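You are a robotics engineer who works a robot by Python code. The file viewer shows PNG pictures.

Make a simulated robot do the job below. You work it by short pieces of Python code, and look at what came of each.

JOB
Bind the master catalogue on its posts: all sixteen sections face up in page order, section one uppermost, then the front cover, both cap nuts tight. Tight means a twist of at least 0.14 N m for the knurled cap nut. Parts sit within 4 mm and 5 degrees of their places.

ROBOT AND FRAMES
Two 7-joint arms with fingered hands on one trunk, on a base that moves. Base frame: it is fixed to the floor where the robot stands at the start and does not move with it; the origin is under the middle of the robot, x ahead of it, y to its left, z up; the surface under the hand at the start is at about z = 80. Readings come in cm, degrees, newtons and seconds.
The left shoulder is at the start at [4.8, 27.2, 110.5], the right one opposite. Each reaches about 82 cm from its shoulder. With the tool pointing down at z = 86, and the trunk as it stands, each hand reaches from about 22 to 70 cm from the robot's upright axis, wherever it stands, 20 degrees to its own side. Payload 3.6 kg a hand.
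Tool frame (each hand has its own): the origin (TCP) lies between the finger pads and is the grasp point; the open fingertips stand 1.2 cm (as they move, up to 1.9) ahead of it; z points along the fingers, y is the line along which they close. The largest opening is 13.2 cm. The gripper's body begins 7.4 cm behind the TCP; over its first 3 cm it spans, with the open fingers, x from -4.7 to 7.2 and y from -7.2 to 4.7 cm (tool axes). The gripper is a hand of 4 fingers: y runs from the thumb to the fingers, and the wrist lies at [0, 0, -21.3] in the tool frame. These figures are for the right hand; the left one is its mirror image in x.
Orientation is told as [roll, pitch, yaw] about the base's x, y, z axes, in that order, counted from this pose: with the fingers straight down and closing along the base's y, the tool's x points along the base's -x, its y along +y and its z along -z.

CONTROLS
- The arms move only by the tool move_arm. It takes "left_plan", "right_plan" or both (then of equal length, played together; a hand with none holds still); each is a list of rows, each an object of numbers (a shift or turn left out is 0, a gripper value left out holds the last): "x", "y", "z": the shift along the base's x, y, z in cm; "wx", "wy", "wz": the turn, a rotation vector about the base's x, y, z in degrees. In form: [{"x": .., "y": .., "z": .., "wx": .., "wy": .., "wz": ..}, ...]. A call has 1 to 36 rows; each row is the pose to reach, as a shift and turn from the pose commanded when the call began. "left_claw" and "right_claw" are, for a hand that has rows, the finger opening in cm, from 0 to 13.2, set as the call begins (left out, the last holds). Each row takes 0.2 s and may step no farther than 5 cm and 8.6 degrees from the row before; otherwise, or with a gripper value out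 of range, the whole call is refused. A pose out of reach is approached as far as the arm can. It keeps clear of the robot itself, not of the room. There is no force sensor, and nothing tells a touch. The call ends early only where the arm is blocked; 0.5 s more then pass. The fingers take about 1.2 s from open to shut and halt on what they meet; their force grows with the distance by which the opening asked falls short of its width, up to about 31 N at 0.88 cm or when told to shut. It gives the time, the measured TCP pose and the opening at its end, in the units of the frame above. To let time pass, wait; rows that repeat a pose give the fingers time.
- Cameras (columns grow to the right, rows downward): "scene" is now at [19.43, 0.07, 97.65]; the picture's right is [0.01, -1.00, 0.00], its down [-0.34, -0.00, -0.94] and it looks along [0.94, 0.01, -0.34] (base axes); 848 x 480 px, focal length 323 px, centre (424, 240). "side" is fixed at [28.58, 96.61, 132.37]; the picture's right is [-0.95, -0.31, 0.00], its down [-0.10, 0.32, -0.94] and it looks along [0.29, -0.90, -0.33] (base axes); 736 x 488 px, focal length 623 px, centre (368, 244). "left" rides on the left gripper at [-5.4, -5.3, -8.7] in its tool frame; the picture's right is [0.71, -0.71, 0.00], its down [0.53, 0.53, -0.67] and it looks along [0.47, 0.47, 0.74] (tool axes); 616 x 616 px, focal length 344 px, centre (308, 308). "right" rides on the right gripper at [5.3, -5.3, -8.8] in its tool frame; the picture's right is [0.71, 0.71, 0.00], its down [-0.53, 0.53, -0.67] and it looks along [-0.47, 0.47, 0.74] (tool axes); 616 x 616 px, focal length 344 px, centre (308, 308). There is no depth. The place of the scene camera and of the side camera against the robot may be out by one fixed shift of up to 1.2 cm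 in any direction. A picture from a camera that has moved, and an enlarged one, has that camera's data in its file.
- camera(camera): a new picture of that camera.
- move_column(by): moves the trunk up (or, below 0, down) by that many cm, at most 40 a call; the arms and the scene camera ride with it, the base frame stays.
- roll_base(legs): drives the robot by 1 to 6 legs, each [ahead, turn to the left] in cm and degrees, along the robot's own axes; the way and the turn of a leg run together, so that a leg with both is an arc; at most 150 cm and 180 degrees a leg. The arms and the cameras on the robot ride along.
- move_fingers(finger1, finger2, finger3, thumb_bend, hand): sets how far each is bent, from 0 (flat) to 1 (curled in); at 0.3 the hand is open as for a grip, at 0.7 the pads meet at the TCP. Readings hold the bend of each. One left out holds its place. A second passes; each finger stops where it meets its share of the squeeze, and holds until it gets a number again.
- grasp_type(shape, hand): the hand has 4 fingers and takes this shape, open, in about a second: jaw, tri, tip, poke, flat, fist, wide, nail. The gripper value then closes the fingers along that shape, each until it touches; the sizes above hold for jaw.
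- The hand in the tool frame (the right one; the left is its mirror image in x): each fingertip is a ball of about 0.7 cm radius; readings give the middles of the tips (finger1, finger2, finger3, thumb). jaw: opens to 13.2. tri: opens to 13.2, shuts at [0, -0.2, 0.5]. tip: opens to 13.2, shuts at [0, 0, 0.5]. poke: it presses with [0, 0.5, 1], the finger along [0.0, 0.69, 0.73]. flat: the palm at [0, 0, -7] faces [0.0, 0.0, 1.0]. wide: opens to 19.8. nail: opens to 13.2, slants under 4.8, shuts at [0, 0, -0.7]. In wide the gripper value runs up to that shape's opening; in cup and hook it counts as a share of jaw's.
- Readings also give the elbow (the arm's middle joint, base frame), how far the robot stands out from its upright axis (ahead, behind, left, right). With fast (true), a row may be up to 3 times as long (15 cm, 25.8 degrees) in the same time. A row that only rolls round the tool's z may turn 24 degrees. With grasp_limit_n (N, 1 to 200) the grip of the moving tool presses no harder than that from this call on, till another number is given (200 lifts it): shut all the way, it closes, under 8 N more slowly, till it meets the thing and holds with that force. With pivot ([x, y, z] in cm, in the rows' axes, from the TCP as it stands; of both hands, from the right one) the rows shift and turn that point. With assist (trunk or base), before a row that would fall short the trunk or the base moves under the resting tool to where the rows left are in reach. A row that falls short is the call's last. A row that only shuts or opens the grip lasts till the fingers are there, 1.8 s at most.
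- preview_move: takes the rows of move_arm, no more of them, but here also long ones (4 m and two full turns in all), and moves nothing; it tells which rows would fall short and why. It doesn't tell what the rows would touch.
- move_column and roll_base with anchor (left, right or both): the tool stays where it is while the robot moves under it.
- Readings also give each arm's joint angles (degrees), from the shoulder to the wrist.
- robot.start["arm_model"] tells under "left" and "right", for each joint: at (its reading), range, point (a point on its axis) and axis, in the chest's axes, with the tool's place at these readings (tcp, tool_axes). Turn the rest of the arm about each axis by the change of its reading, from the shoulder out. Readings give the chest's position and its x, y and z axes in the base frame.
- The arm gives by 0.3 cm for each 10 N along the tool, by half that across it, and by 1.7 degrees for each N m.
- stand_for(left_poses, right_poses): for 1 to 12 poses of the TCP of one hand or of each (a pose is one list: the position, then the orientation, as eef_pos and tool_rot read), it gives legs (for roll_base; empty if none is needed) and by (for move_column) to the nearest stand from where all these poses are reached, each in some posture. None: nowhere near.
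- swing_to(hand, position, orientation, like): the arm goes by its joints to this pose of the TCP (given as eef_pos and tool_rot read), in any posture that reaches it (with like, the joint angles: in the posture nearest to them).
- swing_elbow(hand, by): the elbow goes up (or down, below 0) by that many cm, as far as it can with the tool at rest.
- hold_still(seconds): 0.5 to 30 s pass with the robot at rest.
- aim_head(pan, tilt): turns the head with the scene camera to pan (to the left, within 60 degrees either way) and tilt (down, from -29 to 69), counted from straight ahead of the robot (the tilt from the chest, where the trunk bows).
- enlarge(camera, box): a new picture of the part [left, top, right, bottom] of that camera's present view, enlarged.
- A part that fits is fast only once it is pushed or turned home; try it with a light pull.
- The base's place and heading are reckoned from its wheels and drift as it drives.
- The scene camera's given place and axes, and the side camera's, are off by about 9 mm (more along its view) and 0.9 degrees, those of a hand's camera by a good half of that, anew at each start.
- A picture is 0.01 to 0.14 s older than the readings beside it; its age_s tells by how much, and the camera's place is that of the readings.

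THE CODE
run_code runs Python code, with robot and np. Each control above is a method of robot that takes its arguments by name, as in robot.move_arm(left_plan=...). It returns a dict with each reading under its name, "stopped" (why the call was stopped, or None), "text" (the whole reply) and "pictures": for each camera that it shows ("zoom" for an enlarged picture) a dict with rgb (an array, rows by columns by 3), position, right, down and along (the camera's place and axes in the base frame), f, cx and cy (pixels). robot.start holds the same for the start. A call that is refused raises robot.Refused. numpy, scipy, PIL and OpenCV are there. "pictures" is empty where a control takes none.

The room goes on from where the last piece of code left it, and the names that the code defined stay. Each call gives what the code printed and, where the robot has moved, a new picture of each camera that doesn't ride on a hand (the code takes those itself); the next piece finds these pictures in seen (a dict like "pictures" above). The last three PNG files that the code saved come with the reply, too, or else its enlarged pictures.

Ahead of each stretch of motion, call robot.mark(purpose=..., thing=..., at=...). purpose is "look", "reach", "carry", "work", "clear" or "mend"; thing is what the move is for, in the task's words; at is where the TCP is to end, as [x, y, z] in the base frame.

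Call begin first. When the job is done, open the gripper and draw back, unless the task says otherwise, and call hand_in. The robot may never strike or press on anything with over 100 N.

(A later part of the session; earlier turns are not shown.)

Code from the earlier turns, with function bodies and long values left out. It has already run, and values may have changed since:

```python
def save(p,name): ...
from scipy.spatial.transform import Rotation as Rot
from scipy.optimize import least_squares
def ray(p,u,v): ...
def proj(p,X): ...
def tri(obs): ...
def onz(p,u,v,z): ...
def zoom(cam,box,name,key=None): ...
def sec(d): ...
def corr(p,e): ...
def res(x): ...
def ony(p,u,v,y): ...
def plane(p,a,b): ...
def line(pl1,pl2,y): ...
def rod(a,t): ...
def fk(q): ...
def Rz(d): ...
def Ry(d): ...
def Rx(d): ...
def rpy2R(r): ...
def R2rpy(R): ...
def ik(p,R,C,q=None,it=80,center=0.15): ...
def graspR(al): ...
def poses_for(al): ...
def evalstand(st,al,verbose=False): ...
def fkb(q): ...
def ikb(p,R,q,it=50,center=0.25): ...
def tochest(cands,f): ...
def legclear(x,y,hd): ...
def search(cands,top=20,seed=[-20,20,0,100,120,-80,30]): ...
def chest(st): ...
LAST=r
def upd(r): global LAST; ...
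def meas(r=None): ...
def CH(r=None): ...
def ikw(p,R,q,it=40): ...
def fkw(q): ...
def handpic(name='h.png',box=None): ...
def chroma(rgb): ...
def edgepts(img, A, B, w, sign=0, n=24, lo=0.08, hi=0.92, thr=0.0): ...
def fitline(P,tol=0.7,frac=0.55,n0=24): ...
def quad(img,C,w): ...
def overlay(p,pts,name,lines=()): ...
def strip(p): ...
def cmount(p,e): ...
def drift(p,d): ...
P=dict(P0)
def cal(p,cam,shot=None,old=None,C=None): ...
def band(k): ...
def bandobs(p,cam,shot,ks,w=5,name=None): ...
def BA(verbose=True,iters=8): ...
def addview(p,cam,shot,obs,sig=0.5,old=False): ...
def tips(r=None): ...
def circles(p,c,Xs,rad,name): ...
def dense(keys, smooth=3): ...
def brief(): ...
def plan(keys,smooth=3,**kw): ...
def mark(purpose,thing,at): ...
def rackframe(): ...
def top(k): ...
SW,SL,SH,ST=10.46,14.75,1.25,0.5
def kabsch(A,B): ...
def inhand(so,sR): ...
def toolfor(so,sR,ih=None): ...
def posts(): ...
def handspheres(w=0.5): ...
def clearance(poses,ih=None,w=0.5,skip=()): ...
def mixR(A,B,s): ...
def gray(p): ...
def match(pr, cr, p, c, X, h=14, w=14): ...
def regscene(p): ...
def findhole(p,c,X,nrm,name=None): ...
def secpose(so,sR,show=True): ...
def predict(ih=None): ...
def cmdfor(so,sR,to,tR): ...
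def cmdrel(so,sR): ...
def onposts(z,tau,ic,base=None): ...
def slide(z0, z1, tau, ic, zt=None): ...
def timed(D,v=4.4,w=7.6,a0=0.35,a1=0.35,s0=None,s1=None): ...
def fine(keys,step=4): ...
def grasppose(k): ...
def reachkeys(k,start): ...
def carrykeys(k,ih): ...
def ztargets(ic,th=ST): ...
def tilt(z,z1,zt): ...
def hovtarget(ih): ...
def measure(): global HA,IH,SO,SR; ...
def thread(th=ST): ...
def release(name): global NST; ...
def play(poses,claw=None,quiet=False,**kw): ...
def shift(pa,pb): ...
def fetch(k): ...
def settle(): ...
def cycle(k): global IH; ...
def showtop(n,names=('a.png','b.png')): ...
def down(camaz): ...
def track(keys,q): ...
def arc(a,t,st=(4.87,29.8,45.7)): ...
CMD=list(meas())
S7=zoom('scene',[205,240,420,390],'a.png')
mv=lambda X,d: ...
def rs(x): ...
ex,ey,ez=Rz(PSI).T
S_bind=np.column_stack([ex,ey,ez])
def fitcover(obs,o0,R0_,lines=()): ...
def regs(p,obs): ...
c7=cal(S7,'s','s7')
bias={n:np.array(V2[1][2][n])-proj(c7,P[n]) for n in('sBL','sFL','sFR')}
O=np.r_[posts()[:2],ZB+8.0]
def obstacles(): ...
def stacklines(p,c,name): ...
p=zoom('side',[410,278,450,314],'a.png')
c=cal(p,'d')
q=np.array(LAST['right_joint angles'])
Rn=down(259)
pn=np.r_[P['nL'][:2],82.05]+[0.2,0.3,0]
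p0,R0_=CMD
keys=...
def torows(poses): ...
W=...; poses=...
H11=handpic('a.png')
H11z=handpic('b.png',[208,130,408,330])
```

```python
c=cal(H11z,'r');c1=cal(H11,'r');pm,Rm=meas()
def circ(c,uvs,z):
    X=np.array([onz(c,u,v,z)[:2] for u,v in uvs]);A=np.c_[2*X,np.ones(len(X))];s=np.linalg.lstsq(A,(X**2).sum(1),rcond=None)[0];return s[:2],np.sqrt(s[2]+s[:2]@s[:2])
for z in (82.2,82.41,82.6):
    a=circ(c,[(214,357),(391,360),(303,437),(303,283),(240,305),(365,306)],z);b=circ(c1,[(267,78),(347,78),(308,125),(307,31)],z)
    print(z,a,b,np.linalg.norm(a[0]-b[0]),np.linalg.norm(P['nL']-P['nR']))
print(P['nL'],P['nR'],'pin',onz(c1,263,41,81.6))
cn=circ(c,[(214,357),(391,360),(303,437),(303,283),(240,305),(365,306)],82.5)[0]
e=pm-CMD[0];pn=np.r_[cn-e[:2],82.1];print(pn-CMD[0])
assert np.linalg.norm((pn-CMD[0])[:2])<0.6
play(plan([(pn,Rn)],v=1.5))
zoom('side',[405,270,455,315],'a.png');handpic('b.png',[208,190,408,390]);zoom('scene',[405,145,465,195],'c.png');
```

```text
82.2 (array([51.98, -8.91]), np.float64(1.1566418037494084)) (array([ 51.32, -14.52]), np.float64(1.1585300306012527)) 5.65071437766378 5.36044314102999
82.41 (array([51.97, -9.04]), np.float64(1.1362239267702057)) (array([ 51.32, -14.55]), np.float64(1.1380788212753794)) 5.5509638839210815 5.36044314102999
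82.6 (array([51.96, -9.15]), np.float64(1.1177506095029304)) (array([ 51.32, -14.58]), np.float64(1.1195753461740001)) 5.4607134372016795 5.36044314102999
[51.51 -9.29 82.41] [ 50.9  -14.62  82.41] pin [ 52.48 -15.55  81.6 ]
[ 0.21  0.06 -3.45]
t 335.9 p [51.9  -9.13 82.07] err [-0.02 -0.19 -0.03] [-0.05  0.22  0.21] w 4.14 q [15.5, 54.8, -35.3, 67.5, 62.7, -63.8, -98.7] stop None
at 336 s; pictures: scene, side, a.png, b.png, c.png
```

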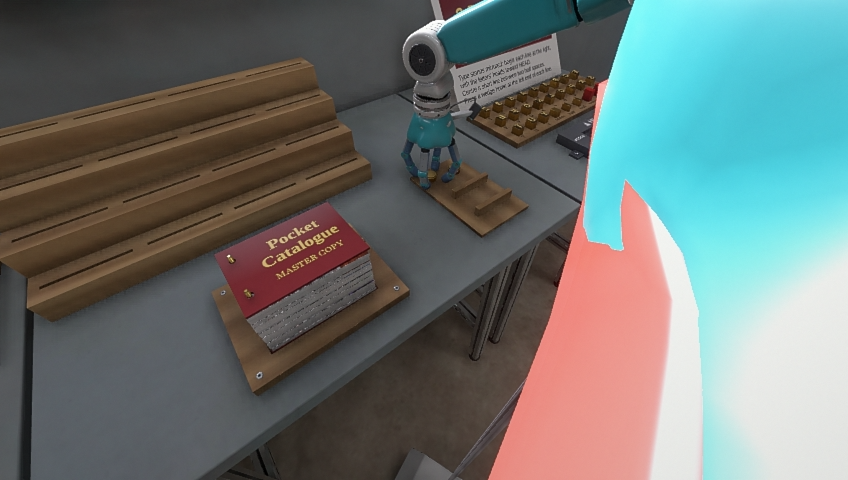

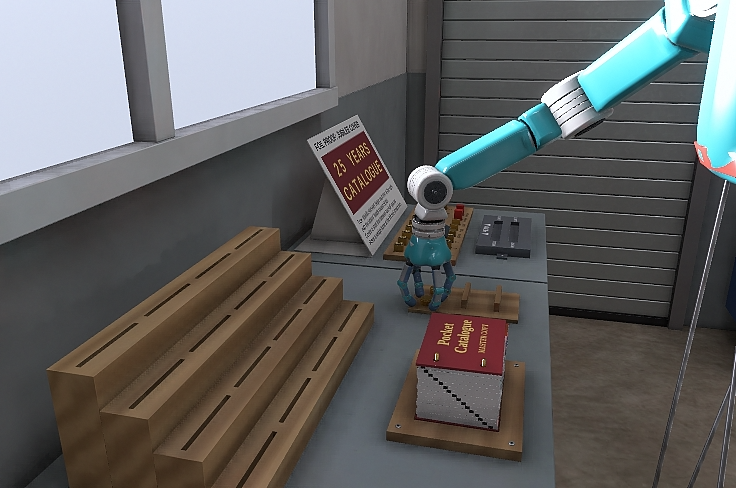

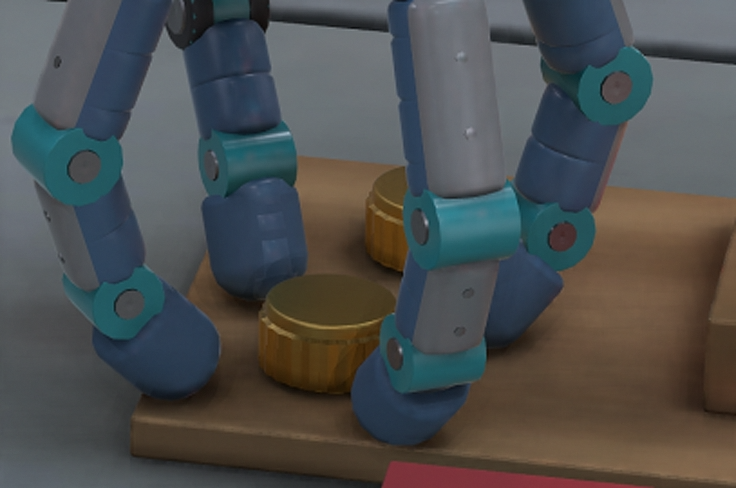

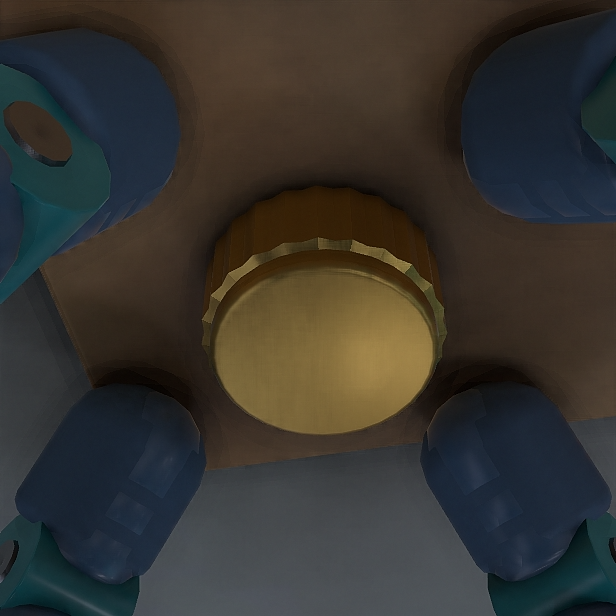

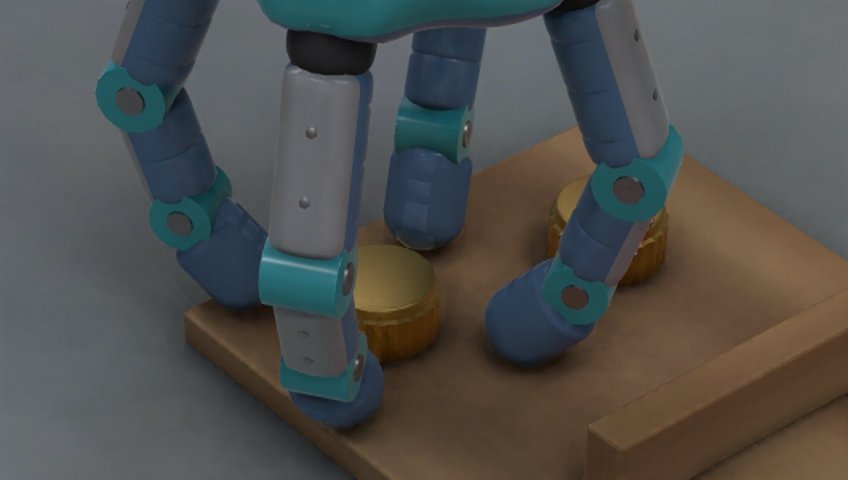

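```python
H12=handpic('x.png',[208,190,408,390]);c2=cal(H12,'r')
for z in (82.3,82.5,82.7):
    print(z,circ(c,[(214,357),(391,360),(303,437),(303,283),(240,305),(365,306)],z),circ(c2,[(215,348),(434,348),(325,434),(325,266),(252,287),(398,287)],z))
print(meas()[0])
play([tuple(CMD)],claw=1.4);print(LAST['right_fingertips'])
r=upd(robot.hold_still(seconds=0.5));brief();print(LAST['right_fingertips'])
zoom('side',[405,270,455,315],'a.png');HN=handpic('b.png',[208,190,408,390]);zoom('scene',[405,145,465,195],'c.png');
```

```text
82.3 (array([51.98, -8.97]), np.float64(1.1469190051877183)) (array([51.98, -8.97]), np.float64(1.1404625044072314))
82.5 (array([51.96, -9.09]), np.float64(1.1274734080654865)) (array([51.97, -9.14]), np.float64(1.1126997412848285))
82.7 (array([51.95, -9.22]), np.float64(1.1080278109415014)) (array([51.96, -9.32]), np.float64(1.084936978159991))
[51.9  -9.13 82.07]
t 337.0 p [51.91 -9.16 82.16] err [-0.01 -0.22  0.06] [0.02 0.14 0.21] w 2.36 q [15.3, 54.8, -35.3, 67.8, 62.6, -63.7, -98.5] stop None
[[1.45, 0.05, 0.28], [-0.04, 1.58, 0.36], [-1.63, 0.07, 0.42], [0.01, -1.51, 0.45]]
t 337.5 p [51.91 -9.17 82.16] err [-0.01 -0.23  0.06] [0.02 0.14 0.21] w 2.36 q [15.3, 54.8, -35.3, 67.8, 62.6, -63.7, -98.5] stop None
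[[1.45, 0.05, 0.28], [-0.04, 1.58, 0.36], [-1.59, -0.08, 0.3], [0.01, -1.51, 0.45]]
at 338 s; pictures: scene, side, a.png, b.png, c.png
```

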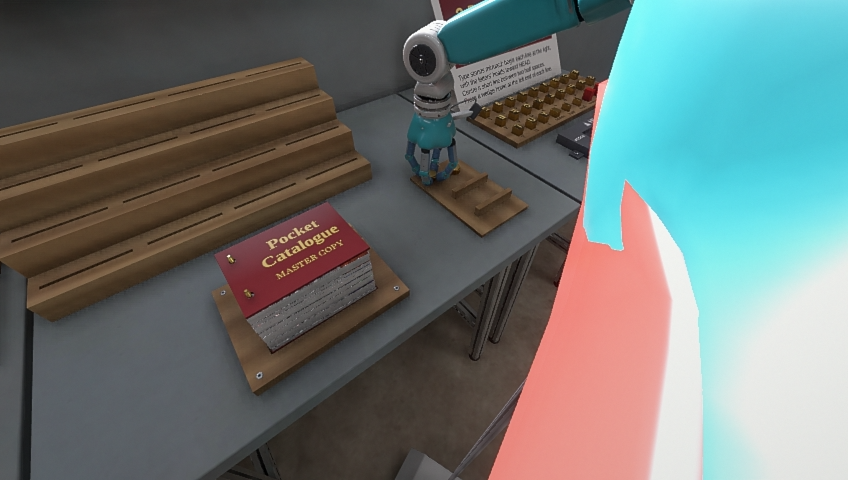

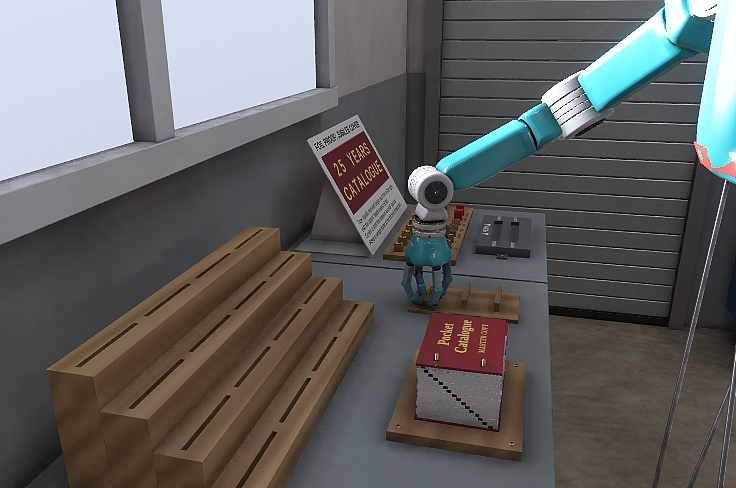

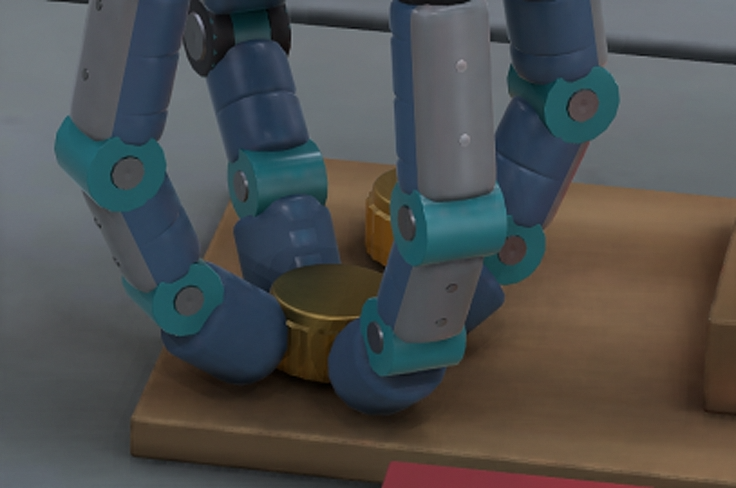

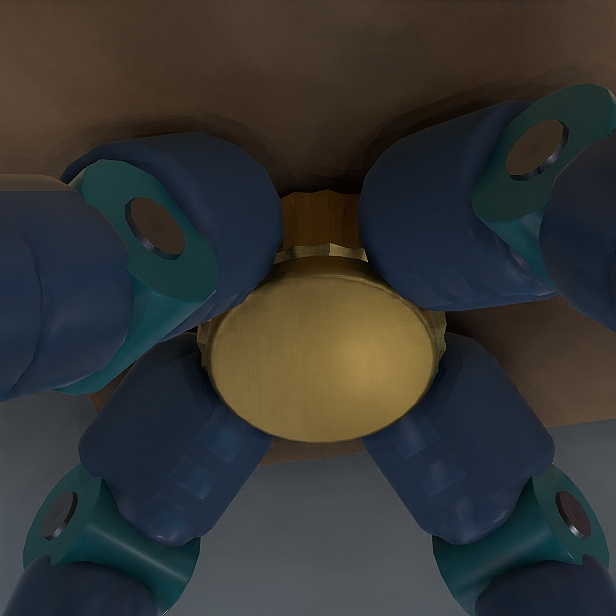

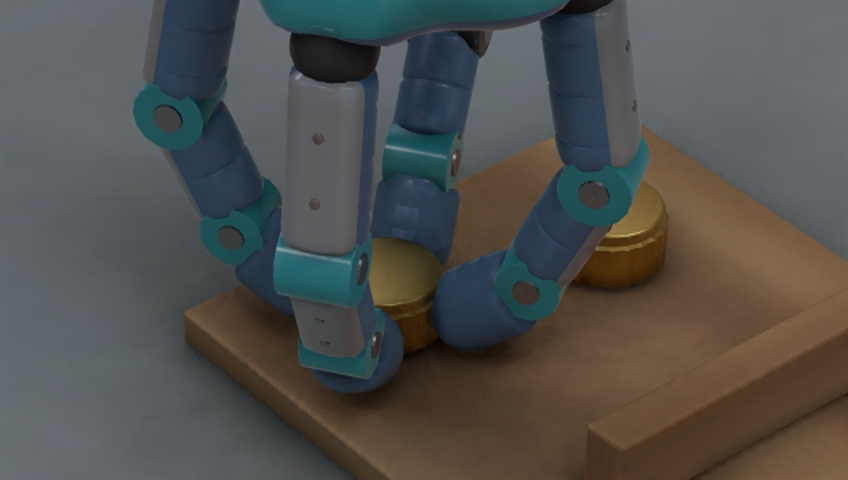

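```python
Rt=down(360);ph=P['ptF']+1.9*ez+[0.1,0.15,0]
mark('carry','cap nut',P['ptF'])
p0,R0_=CMD
keys=[(p0+4.5*ez,R0_),(p0+13*ez+5*ey-1.5*ex,down(285)),(ph+3.5*ez-3*ey+1*ex,down(352)),(ph,Rt)]
poses=plan(keys,w=8.0,s0=(.3,8),s1=(.35,10));print(len(poses),min(clearance(poses[4:],None,w=2.4,skip=('nL',))))
play(poses);print(LAST['right_fingertips'])
d9=zoom('side',[412,330,467,375],'a.png');s9=zoom('scene',[200,225,280,290],'b.png');HN2=handpic('c.png',[208,190,408,390])
```

```text
18 (1.7, 'hand5', 'ptF')
t 341.6 p [41.79 26.17 93.13] err [ 0.03 -0.14 -0.06] [ 0.02 -0.28  0.21] w 2.36 q [45.6, 33.8, -60.6, 90.7, 55.8, -85.8, -144.7] stop None
[[1.45, 0.05, 0.28], [-0.04, 1.58, 0.36], [-1.46, 0.01, 0.27], [0.03, -1.42, 0.45]]
at 342 s; pictures: scene, side, a.png, b.png, c.png
```

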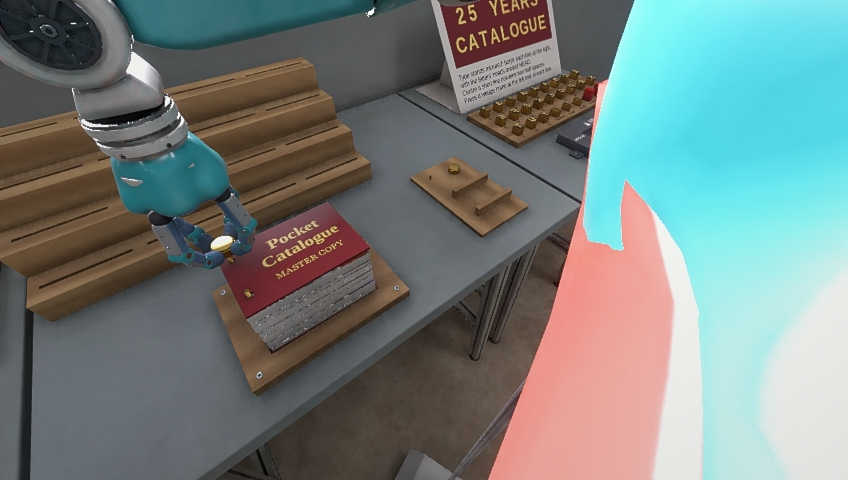

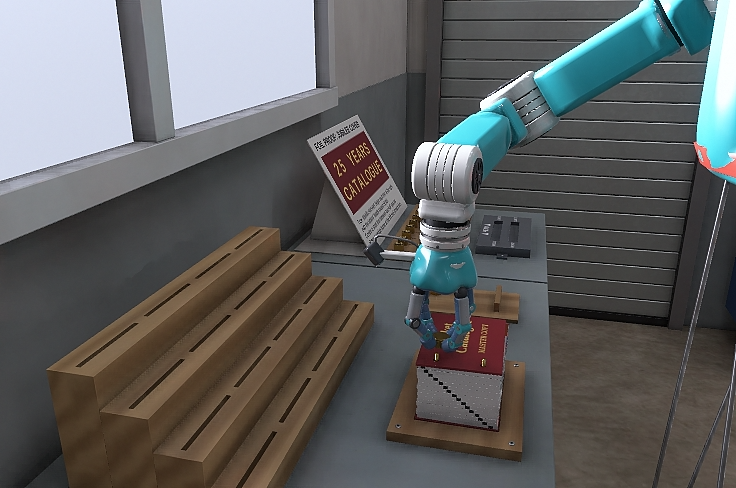

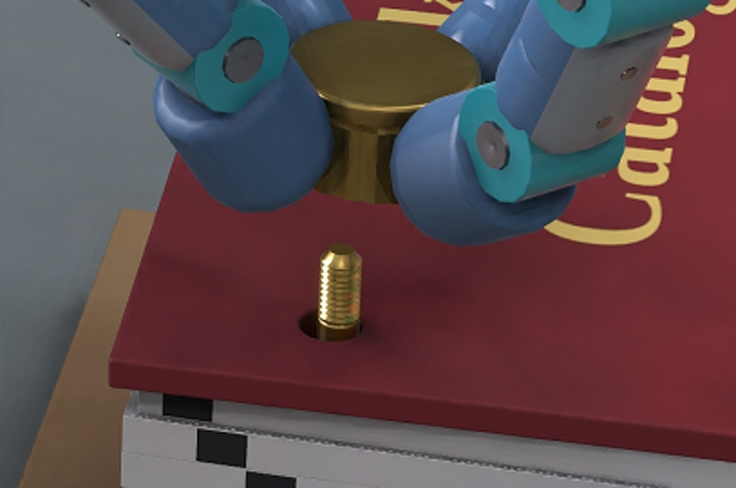

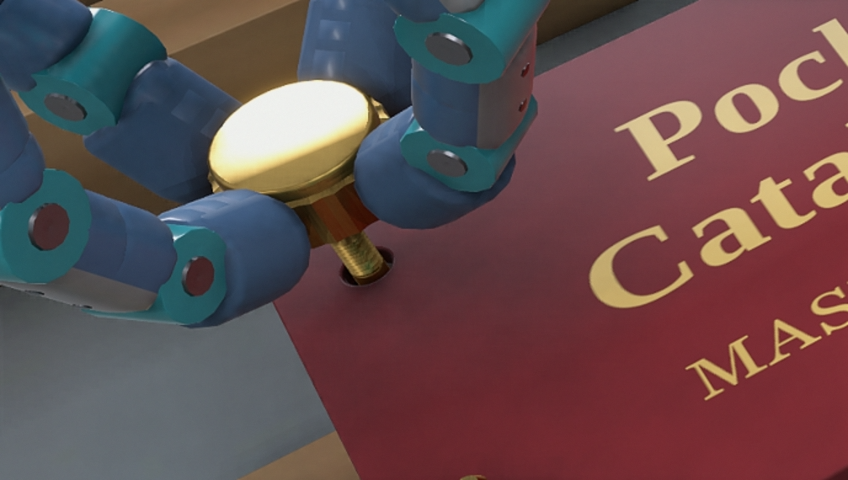

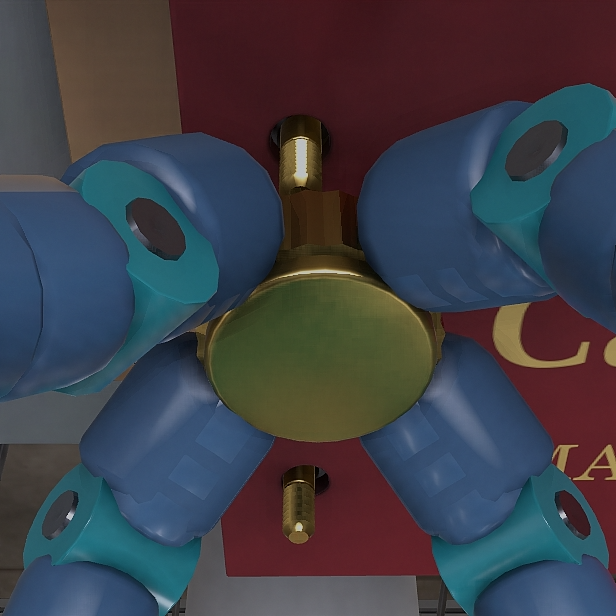

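```python
def sceneshot():
    p=zoom('scene',[205,240,420,390],'x.png');c=cal(p,'s','s7');o={}
    for n in('sBL','sFL','sFR'):
        u=match(S7,c7,p,c,P[n],h=10,w=10)
        if u is not None:o[n]=u
    return regs(p,o)[1]
def nutfit(obs,X0):
    # obs: (camera, outline points of the top face)
    th=np.linspace(0,2*np.pi,181)
    def rs(x):
        R=Rot.from_rotvec(np.radians([x[3],x[4],0])).as_matrix();ring=x[:3]+x[5]*np.c_[np.cos(th),np.sin(th),0*th]@R.T;r=[]
        for c,uv in obs:
            Q=proj(c,ring).astype(np.float32)
            for u in uv:
                d=np.linalg.norm(Q-u,axis=1);i=int(np.clip(d.argmin(),1,179));t=Q[i+1].astype(float)-Q[i-1];t/=np.linalg.norm(t);q=proj(c,ring[i]);r.append((np.array(u)-q)@[-t[1],t[0]])
        return np.r_[r,x[3:5]/3,(x[5]-1.14)/0.02]
    s=least_squares(rs,np.r_[X0,0,0,1.14],diff_step=1e-5);print('res',s.fun.round(1));return s.x
es=sceneshot();cs=cmount(cal(s9,'s','s7'),es);cd=cal(d9,'d');print(es)
X,e=tri([(cd,386,63),(cs,293,135)]);print(S_bind.T@(X-P['ptF']),e)
x=nutfit([(cd,[(293,55),(330,28),(385,20),(440,33),(480,72),(440,102),(385,106),(330,92)]),(cs,[(209,155),(245,102),(315,80),(360,92),(378,118),(335,175),(270,191),(225,181)])],X)
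print(S_bind.T@(x[:3]-P['ptF']),x[3:])
for p,c,n in((d9,cd,'a.png'),(s9,cs,'b.png')):
    th=np.linspace(0,2*np.pi,17);overlay(p,proj(c,x[:3]+x[5]*np.c_[np.cos(th),np.sin(th),0*th]),n,[proj(c,[P['ptF']+3*ez,P['ptF']-1.0*ez]),proj(c,[P['ptN'],P['ptN']-1.0*ez])])
ch=cal(HN2,'r');zt=x[2]
cn=circ(ch,[(211,355),(433,355),(322,441),(322,276),(250,296),(395,296)],zt);print('hand cam nut',cn,'tcp',meas()[0],'near tip',onz(ch,298,536,91.3),P['ptN'],'far post',onz(ch,301,127,90.2))
```

```text
[ 0.   -0.   -0.    0.    0.01 -0.  ]
[-0.41 -0.24  2.44] [0.01, 0.01]
res [-0.4 -1.6  2.7  1.2 -2.8 -1.2  0.7 -0.   0.9  0.8 -0.6 -2.4  1.9  2.8 -0.4 -0.   0.9 -0.5 -1.3]
[-0.42 -0.25  2.45] [ 2.62 -1.62  1.11]
hand cam nut (array([41.7 , 26.32]), np.float64(1.112765543047166)) tcp [41.79 26.17 93.13] near tip [36.   26.13 91.3 ] [35.66 25.7  91.31] far post [42.39 26.58 90.2 ]
at 342 s; pictures: x.png, a.png, b.png
```

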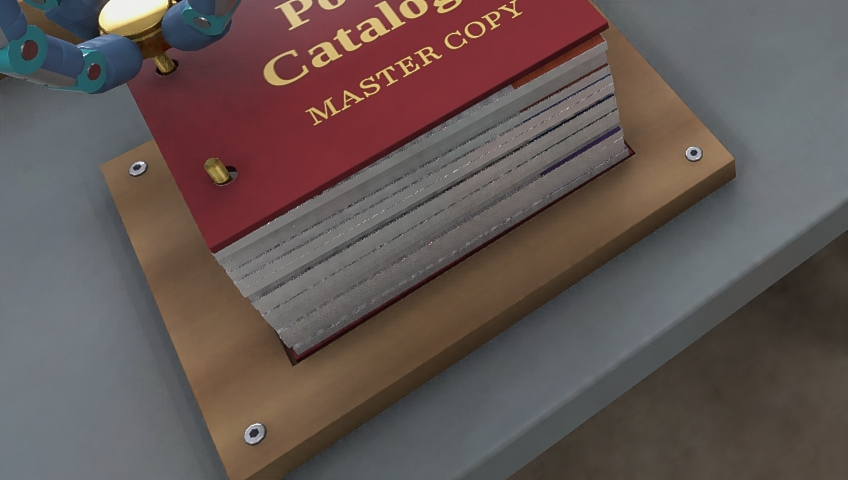

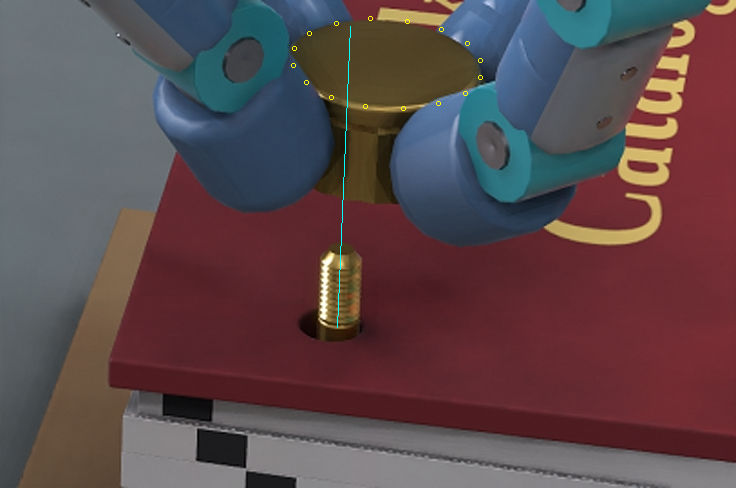

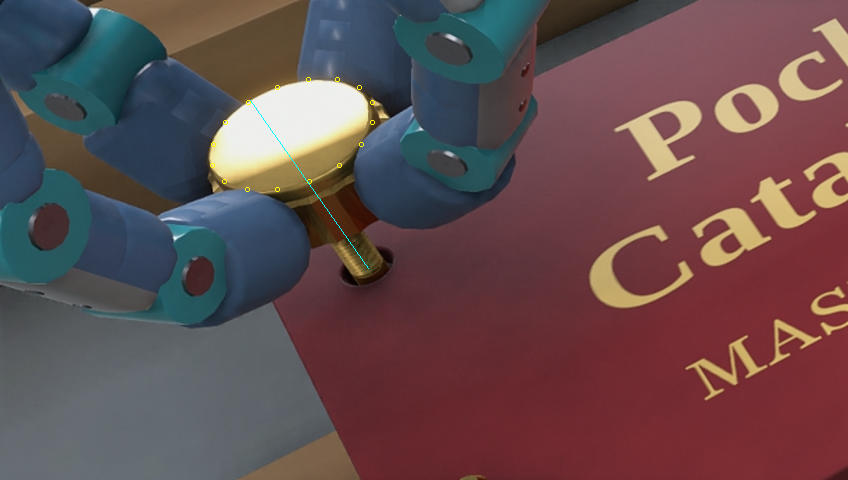

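```python
d=P['ptF']+1.5*ez-x[:3]
play([(CMD[0]+d*s,Rt) for s in (0.4,0.8,1.0)])
d9=zoom('side',[412,330,467,375],'a.png');s9=zoom('scene',[200,225,280,290],'b.png');HN2=handpic('c.png',[208,190,408,390])
es=sceneshot();cs=cmount(cal(s9,'s','s7'),es);cd=cal(d9,'d')
th=np.linspace(0,2*np.pi,17);ring=lambda X:X+1.12*np.c_[np.cos(th),np.sin(th),0*th]
save(HN2,'c.png')
for p,c,n in((d9,cd,'a.png'),(s9,cs,'b.png')): overlay(p,proj(c,ring(P['ptF']+1.5*ez)),n);print(proj(c,P['ptF']+1.5*ez))
```

```text
t 342.5 p [42.18 26.4  92.34] err [ 0.02 -0.19  0.1 ] [ 0.02 -0.28  0.11] w 2.36 q [45.7, 32.9, -61.0, 88.2, 55.5, -84.5, -145.7] stop None
[345.66 140.59]
[296.48 166.93]
at 343 s; pictures: scene, side, c.png, a.png, b.png
```

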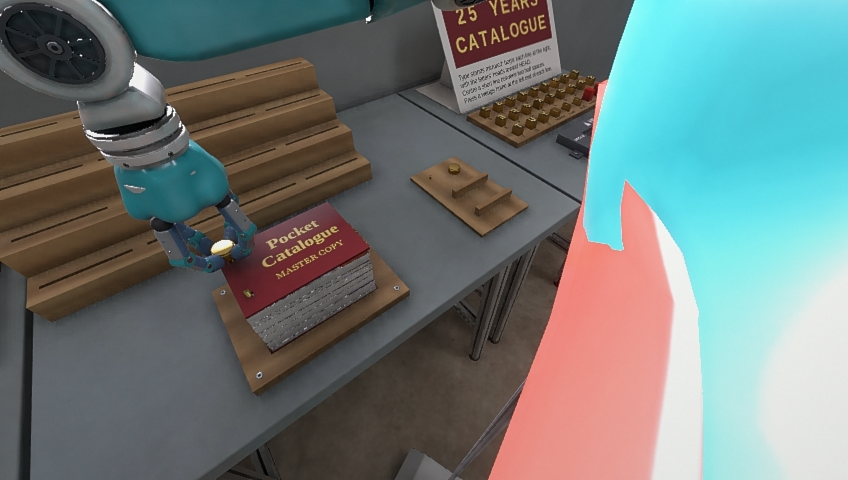

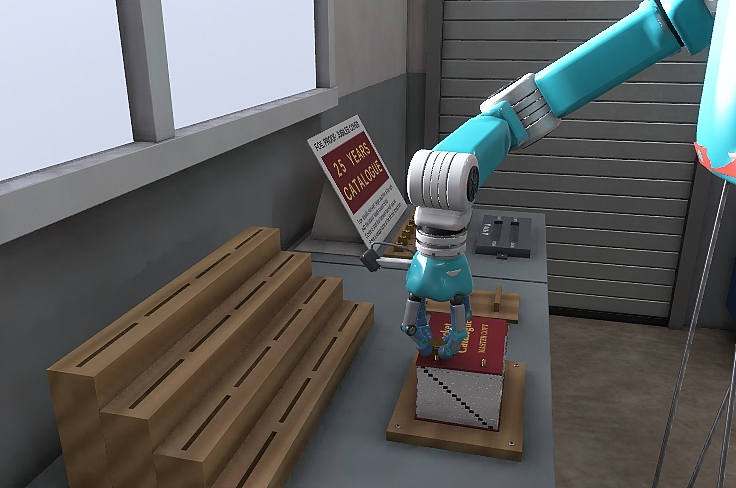

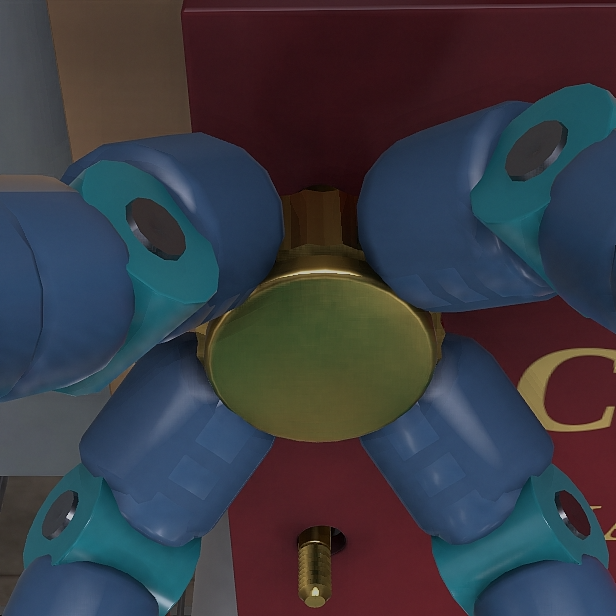

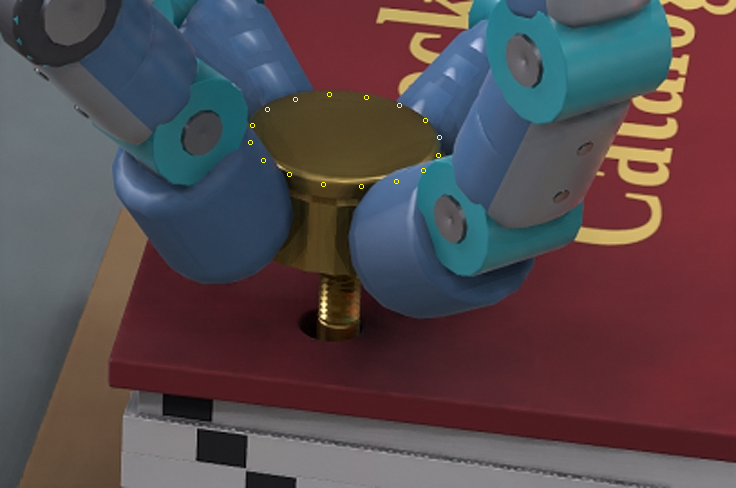

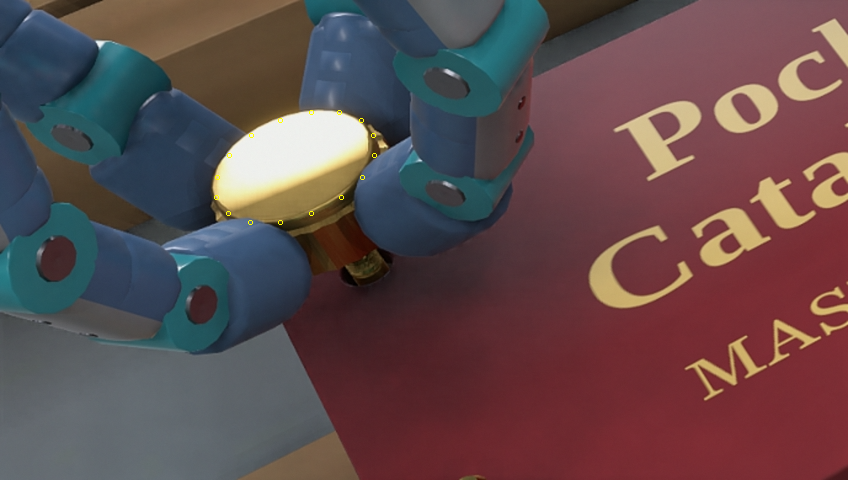

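```python
def nutview(post='ptF',names=('a.png','b.png'),hs=(1.5,)):
    box={'ptF':([412,330,467,375],[200,225,280,290]),'ptN':([456,336,511,381],[212,262,292,327])}[post]
    pd=zoom('side',box[0],names[0]);ps=zoom('scene',box[1],names[1]);cd=cal(pd,'d');cs=cal(ps,'s','s7')
    for p,c,n in((pd,cd,names[0]),(ps,cs,names[1])): overlay(p,proj(c,ring(P[post]+hs[0]*ez)),n)
    return pd,ps,cd,cs
Z0=CMD[0][2]
play([(CMD[0]-h*ez,Rt) for h in (0.25,0.5,0.7)]);print(LAST['right_fingertips'])
pd,ps,cd,cs=nutview(hs=(0.83,));HN3=handpic('c.png',[208,190,408,390])
```

```text
t 343.6 p [42.19 26.3  91.55] err [ 0.03 -0.29  0.01] [0.   0.   0.11] w 2.36 q [45.4, 32.3, -61.4, 86.9, 55.1, -83.7, -146.2] stop None
[[1.45, 0.05, 0.28], [-0.04, 1.58, 0.36], [-1.46, 0.01, 0.27], [-0.02, -1.4, 0.31]]
at 344 s; pictures: scene, side, a.png, b.png, c.png
```

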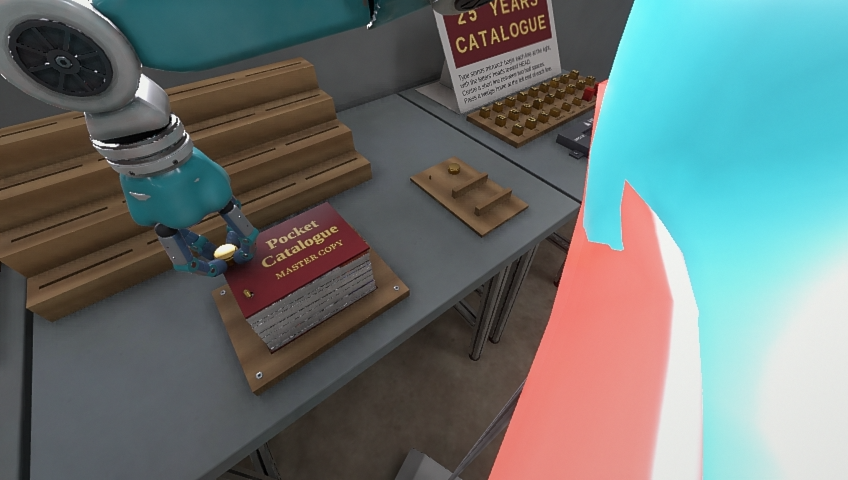

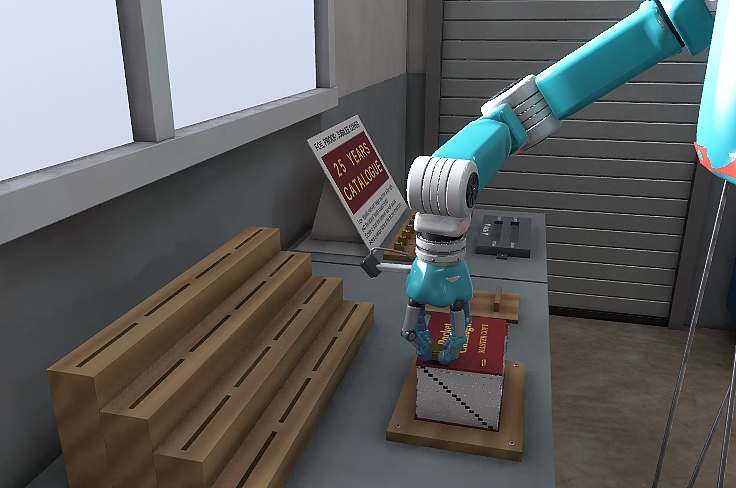

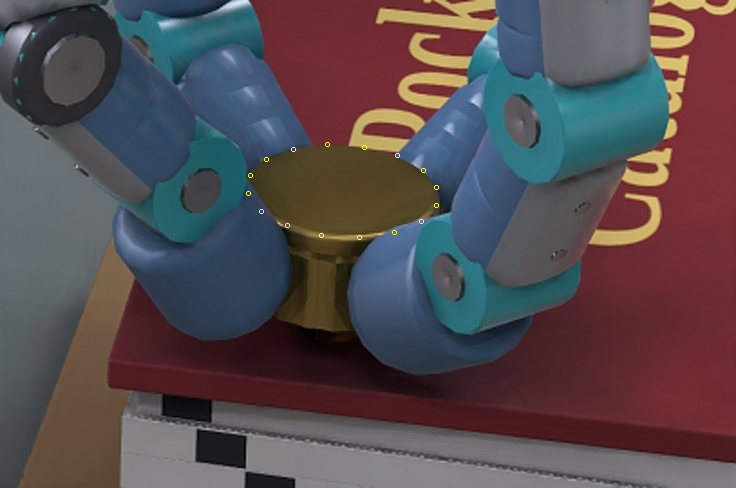

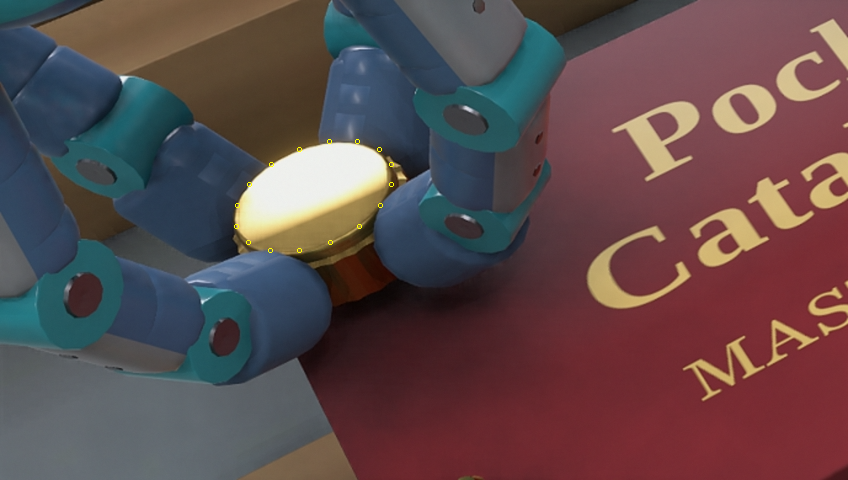

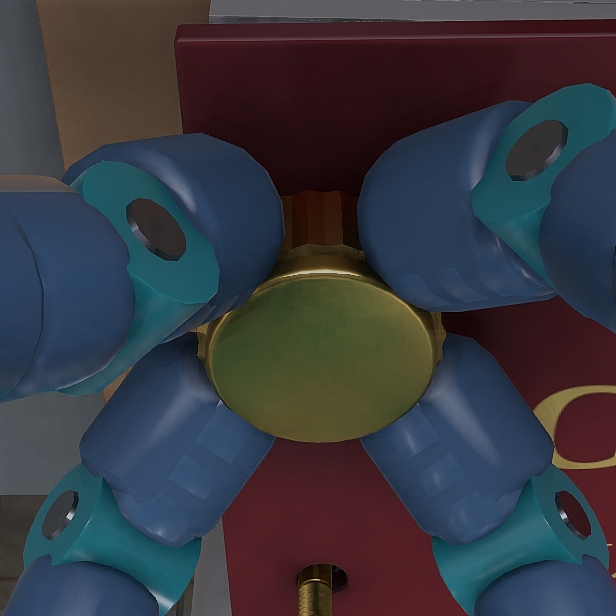

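```python
play([(CMD[0]-h*ez,Rt) for h in (0.18,0.35)]);print(LAST['right_fingertips'])
pd,ps,cd,cs=nutview(hs=(0.45,));HN3=handpic('c.png',[208,190,408,390])
```

```text
t 344.2 p [42.2  26.43 91.52] err [ 0.04 -0.16  0.33] [-0.06 -0.08  0.01] w 2.36 q [45.4, 32.1, -61.5, 86.5, 55.1, -83.6, -146.3] stop None
[[1.45, 0.05, 0.28], [-0.04, 1.58, 0.36], [-1.46, 0.01, 0.27], [-0.02, -1.4, 0.31]]
at 344 s; pictures: scene, side, a.png, b.png, c.png
```

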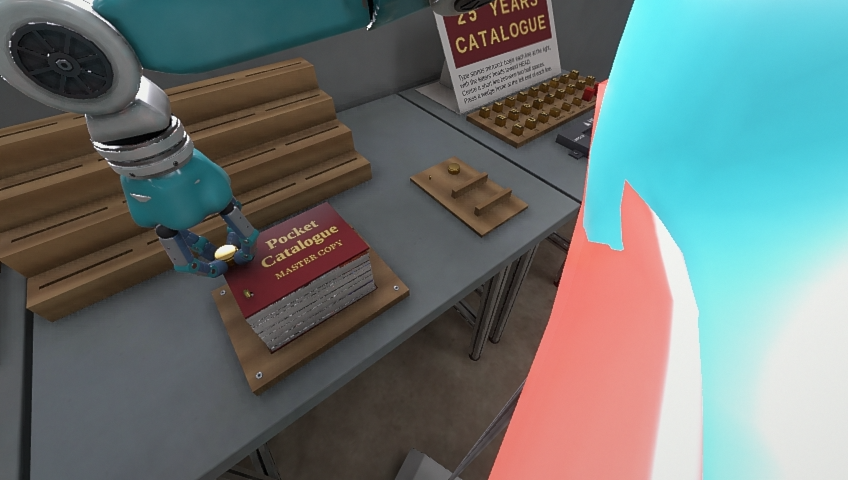

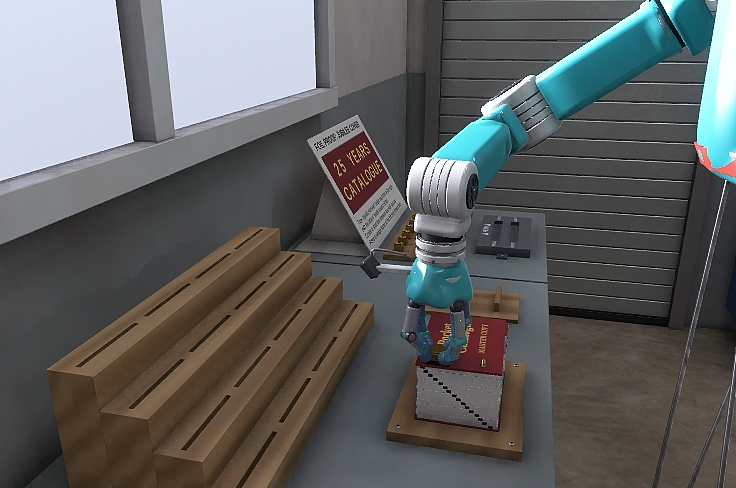

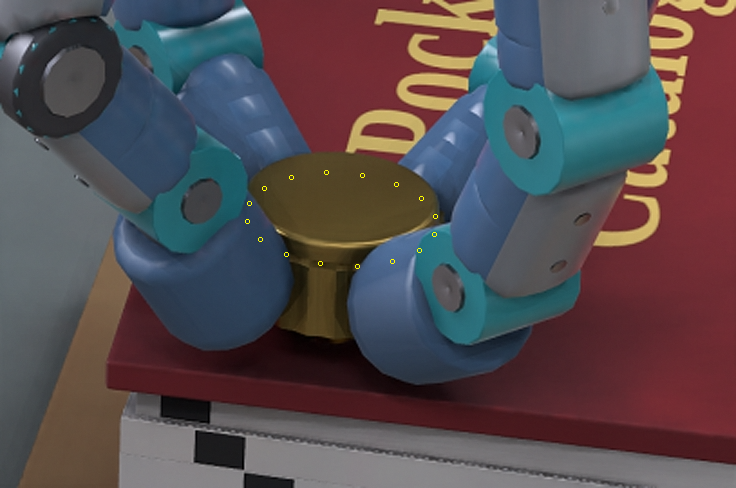

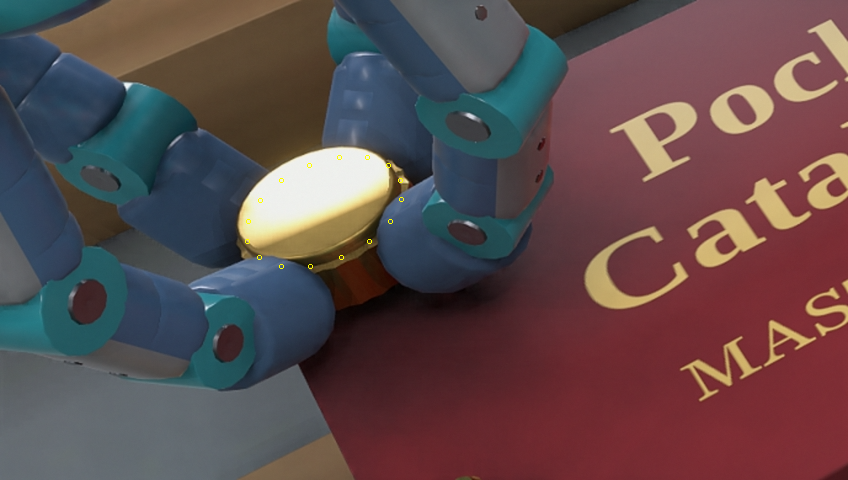

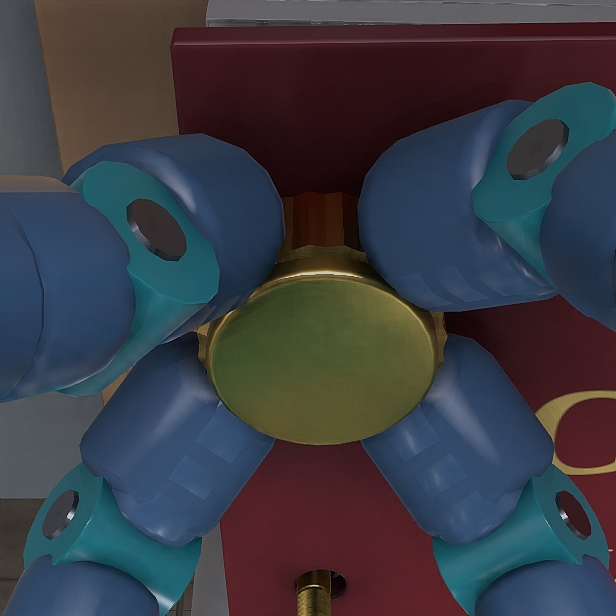

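```python
mark('work','cap nut',CMD[0])
def turn(deg,step=22,claw=None,quiet=False):
    # pure roll; deg>0 is clockwise seen from above
    n=max(2,int(np.ceil(abs(deg)/step+1)));u=np.r_[.5,np.ones(n-2),.5] if n>2 else np.ones(2);a=deg*np.cumsum(u)/u.sum();p,R=CMD
    return play([(p.copy(),Rz(-t)@R) for t in a],claw=claw,quiet=quiet)
turn(180);print(LAST['right_fingertips'])
pd,ps,cd,cs=nutview(hs=(0.45,));HN3=handpic('c.png',[208,190,408,390])
```

```text
t 346.5 p [42.11 26.42 91.44] err [-0.05 -0.17  0.25] [0.26 0.3  0.31] w 2.36 q [26.0, 10.1, -24.4, 85.5, 21.1, -103.4, 7.9] stop None
[[1.45, 0.05, 0.28], [-0.03, 1.58, 0.26], [-1.46, 0.01, 0.27], [0.01, -1.49, 0.38]]
at 347 s; pictures: scene, side, a.png, b.png, c.png
```

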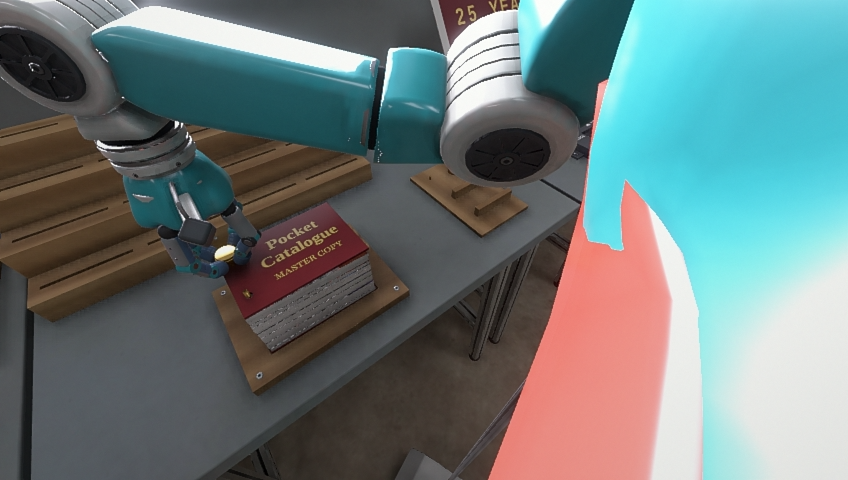

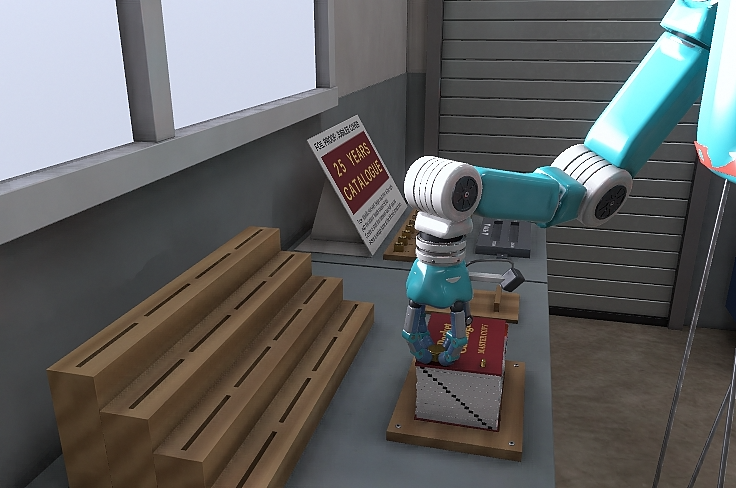

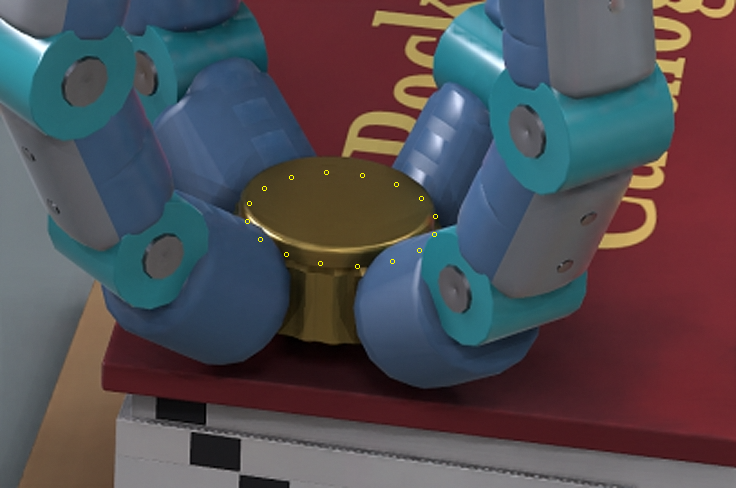

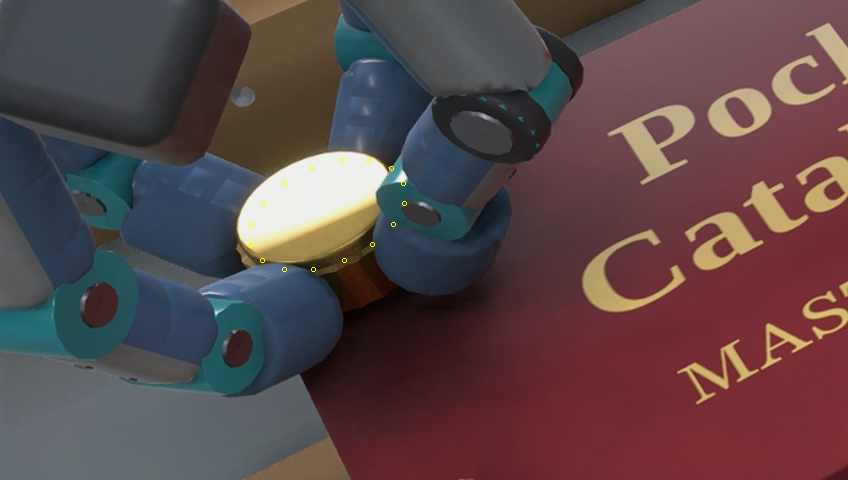

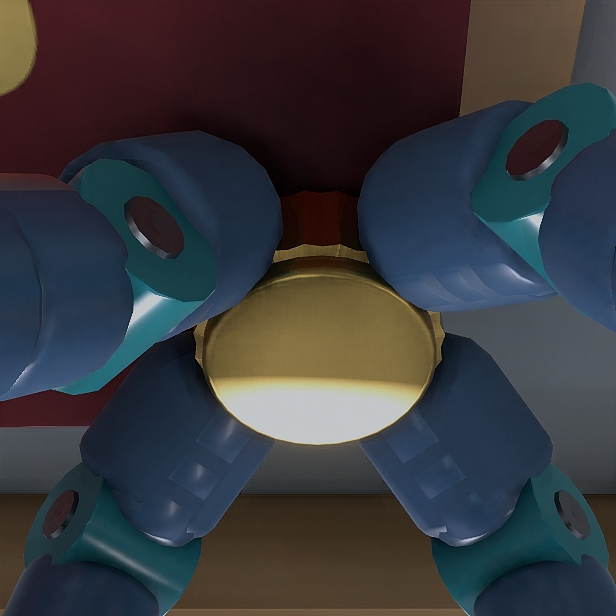

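```python
def canturn(deg):
    n=int(np.ceil(abs(deg)/22));p,R=CMD
    tx=robot.preview_move(right_plan=torows([(p,Rz(-deg*(i+1)/n)@R) for i in range(n)]))['text'];return tx.split('\n')[0]
for d in (135,160,180,200): print(d,canturn(d))
print(LAST['right_elbow'])
```

```text
135 every row is in reach
160 every row is in reach
180 every row is in reach
200 right hand would fall short: row 10 (row 10: the arm would meet the robot's body; short by 0.0 cm and 16.0 degrees; another posture of the arm reaches the last pose; with assist the robot looks for a place from which the rows are in reach)
[25.94, 2.44, 108.66]
at 347 s; pictures: scene, side
```

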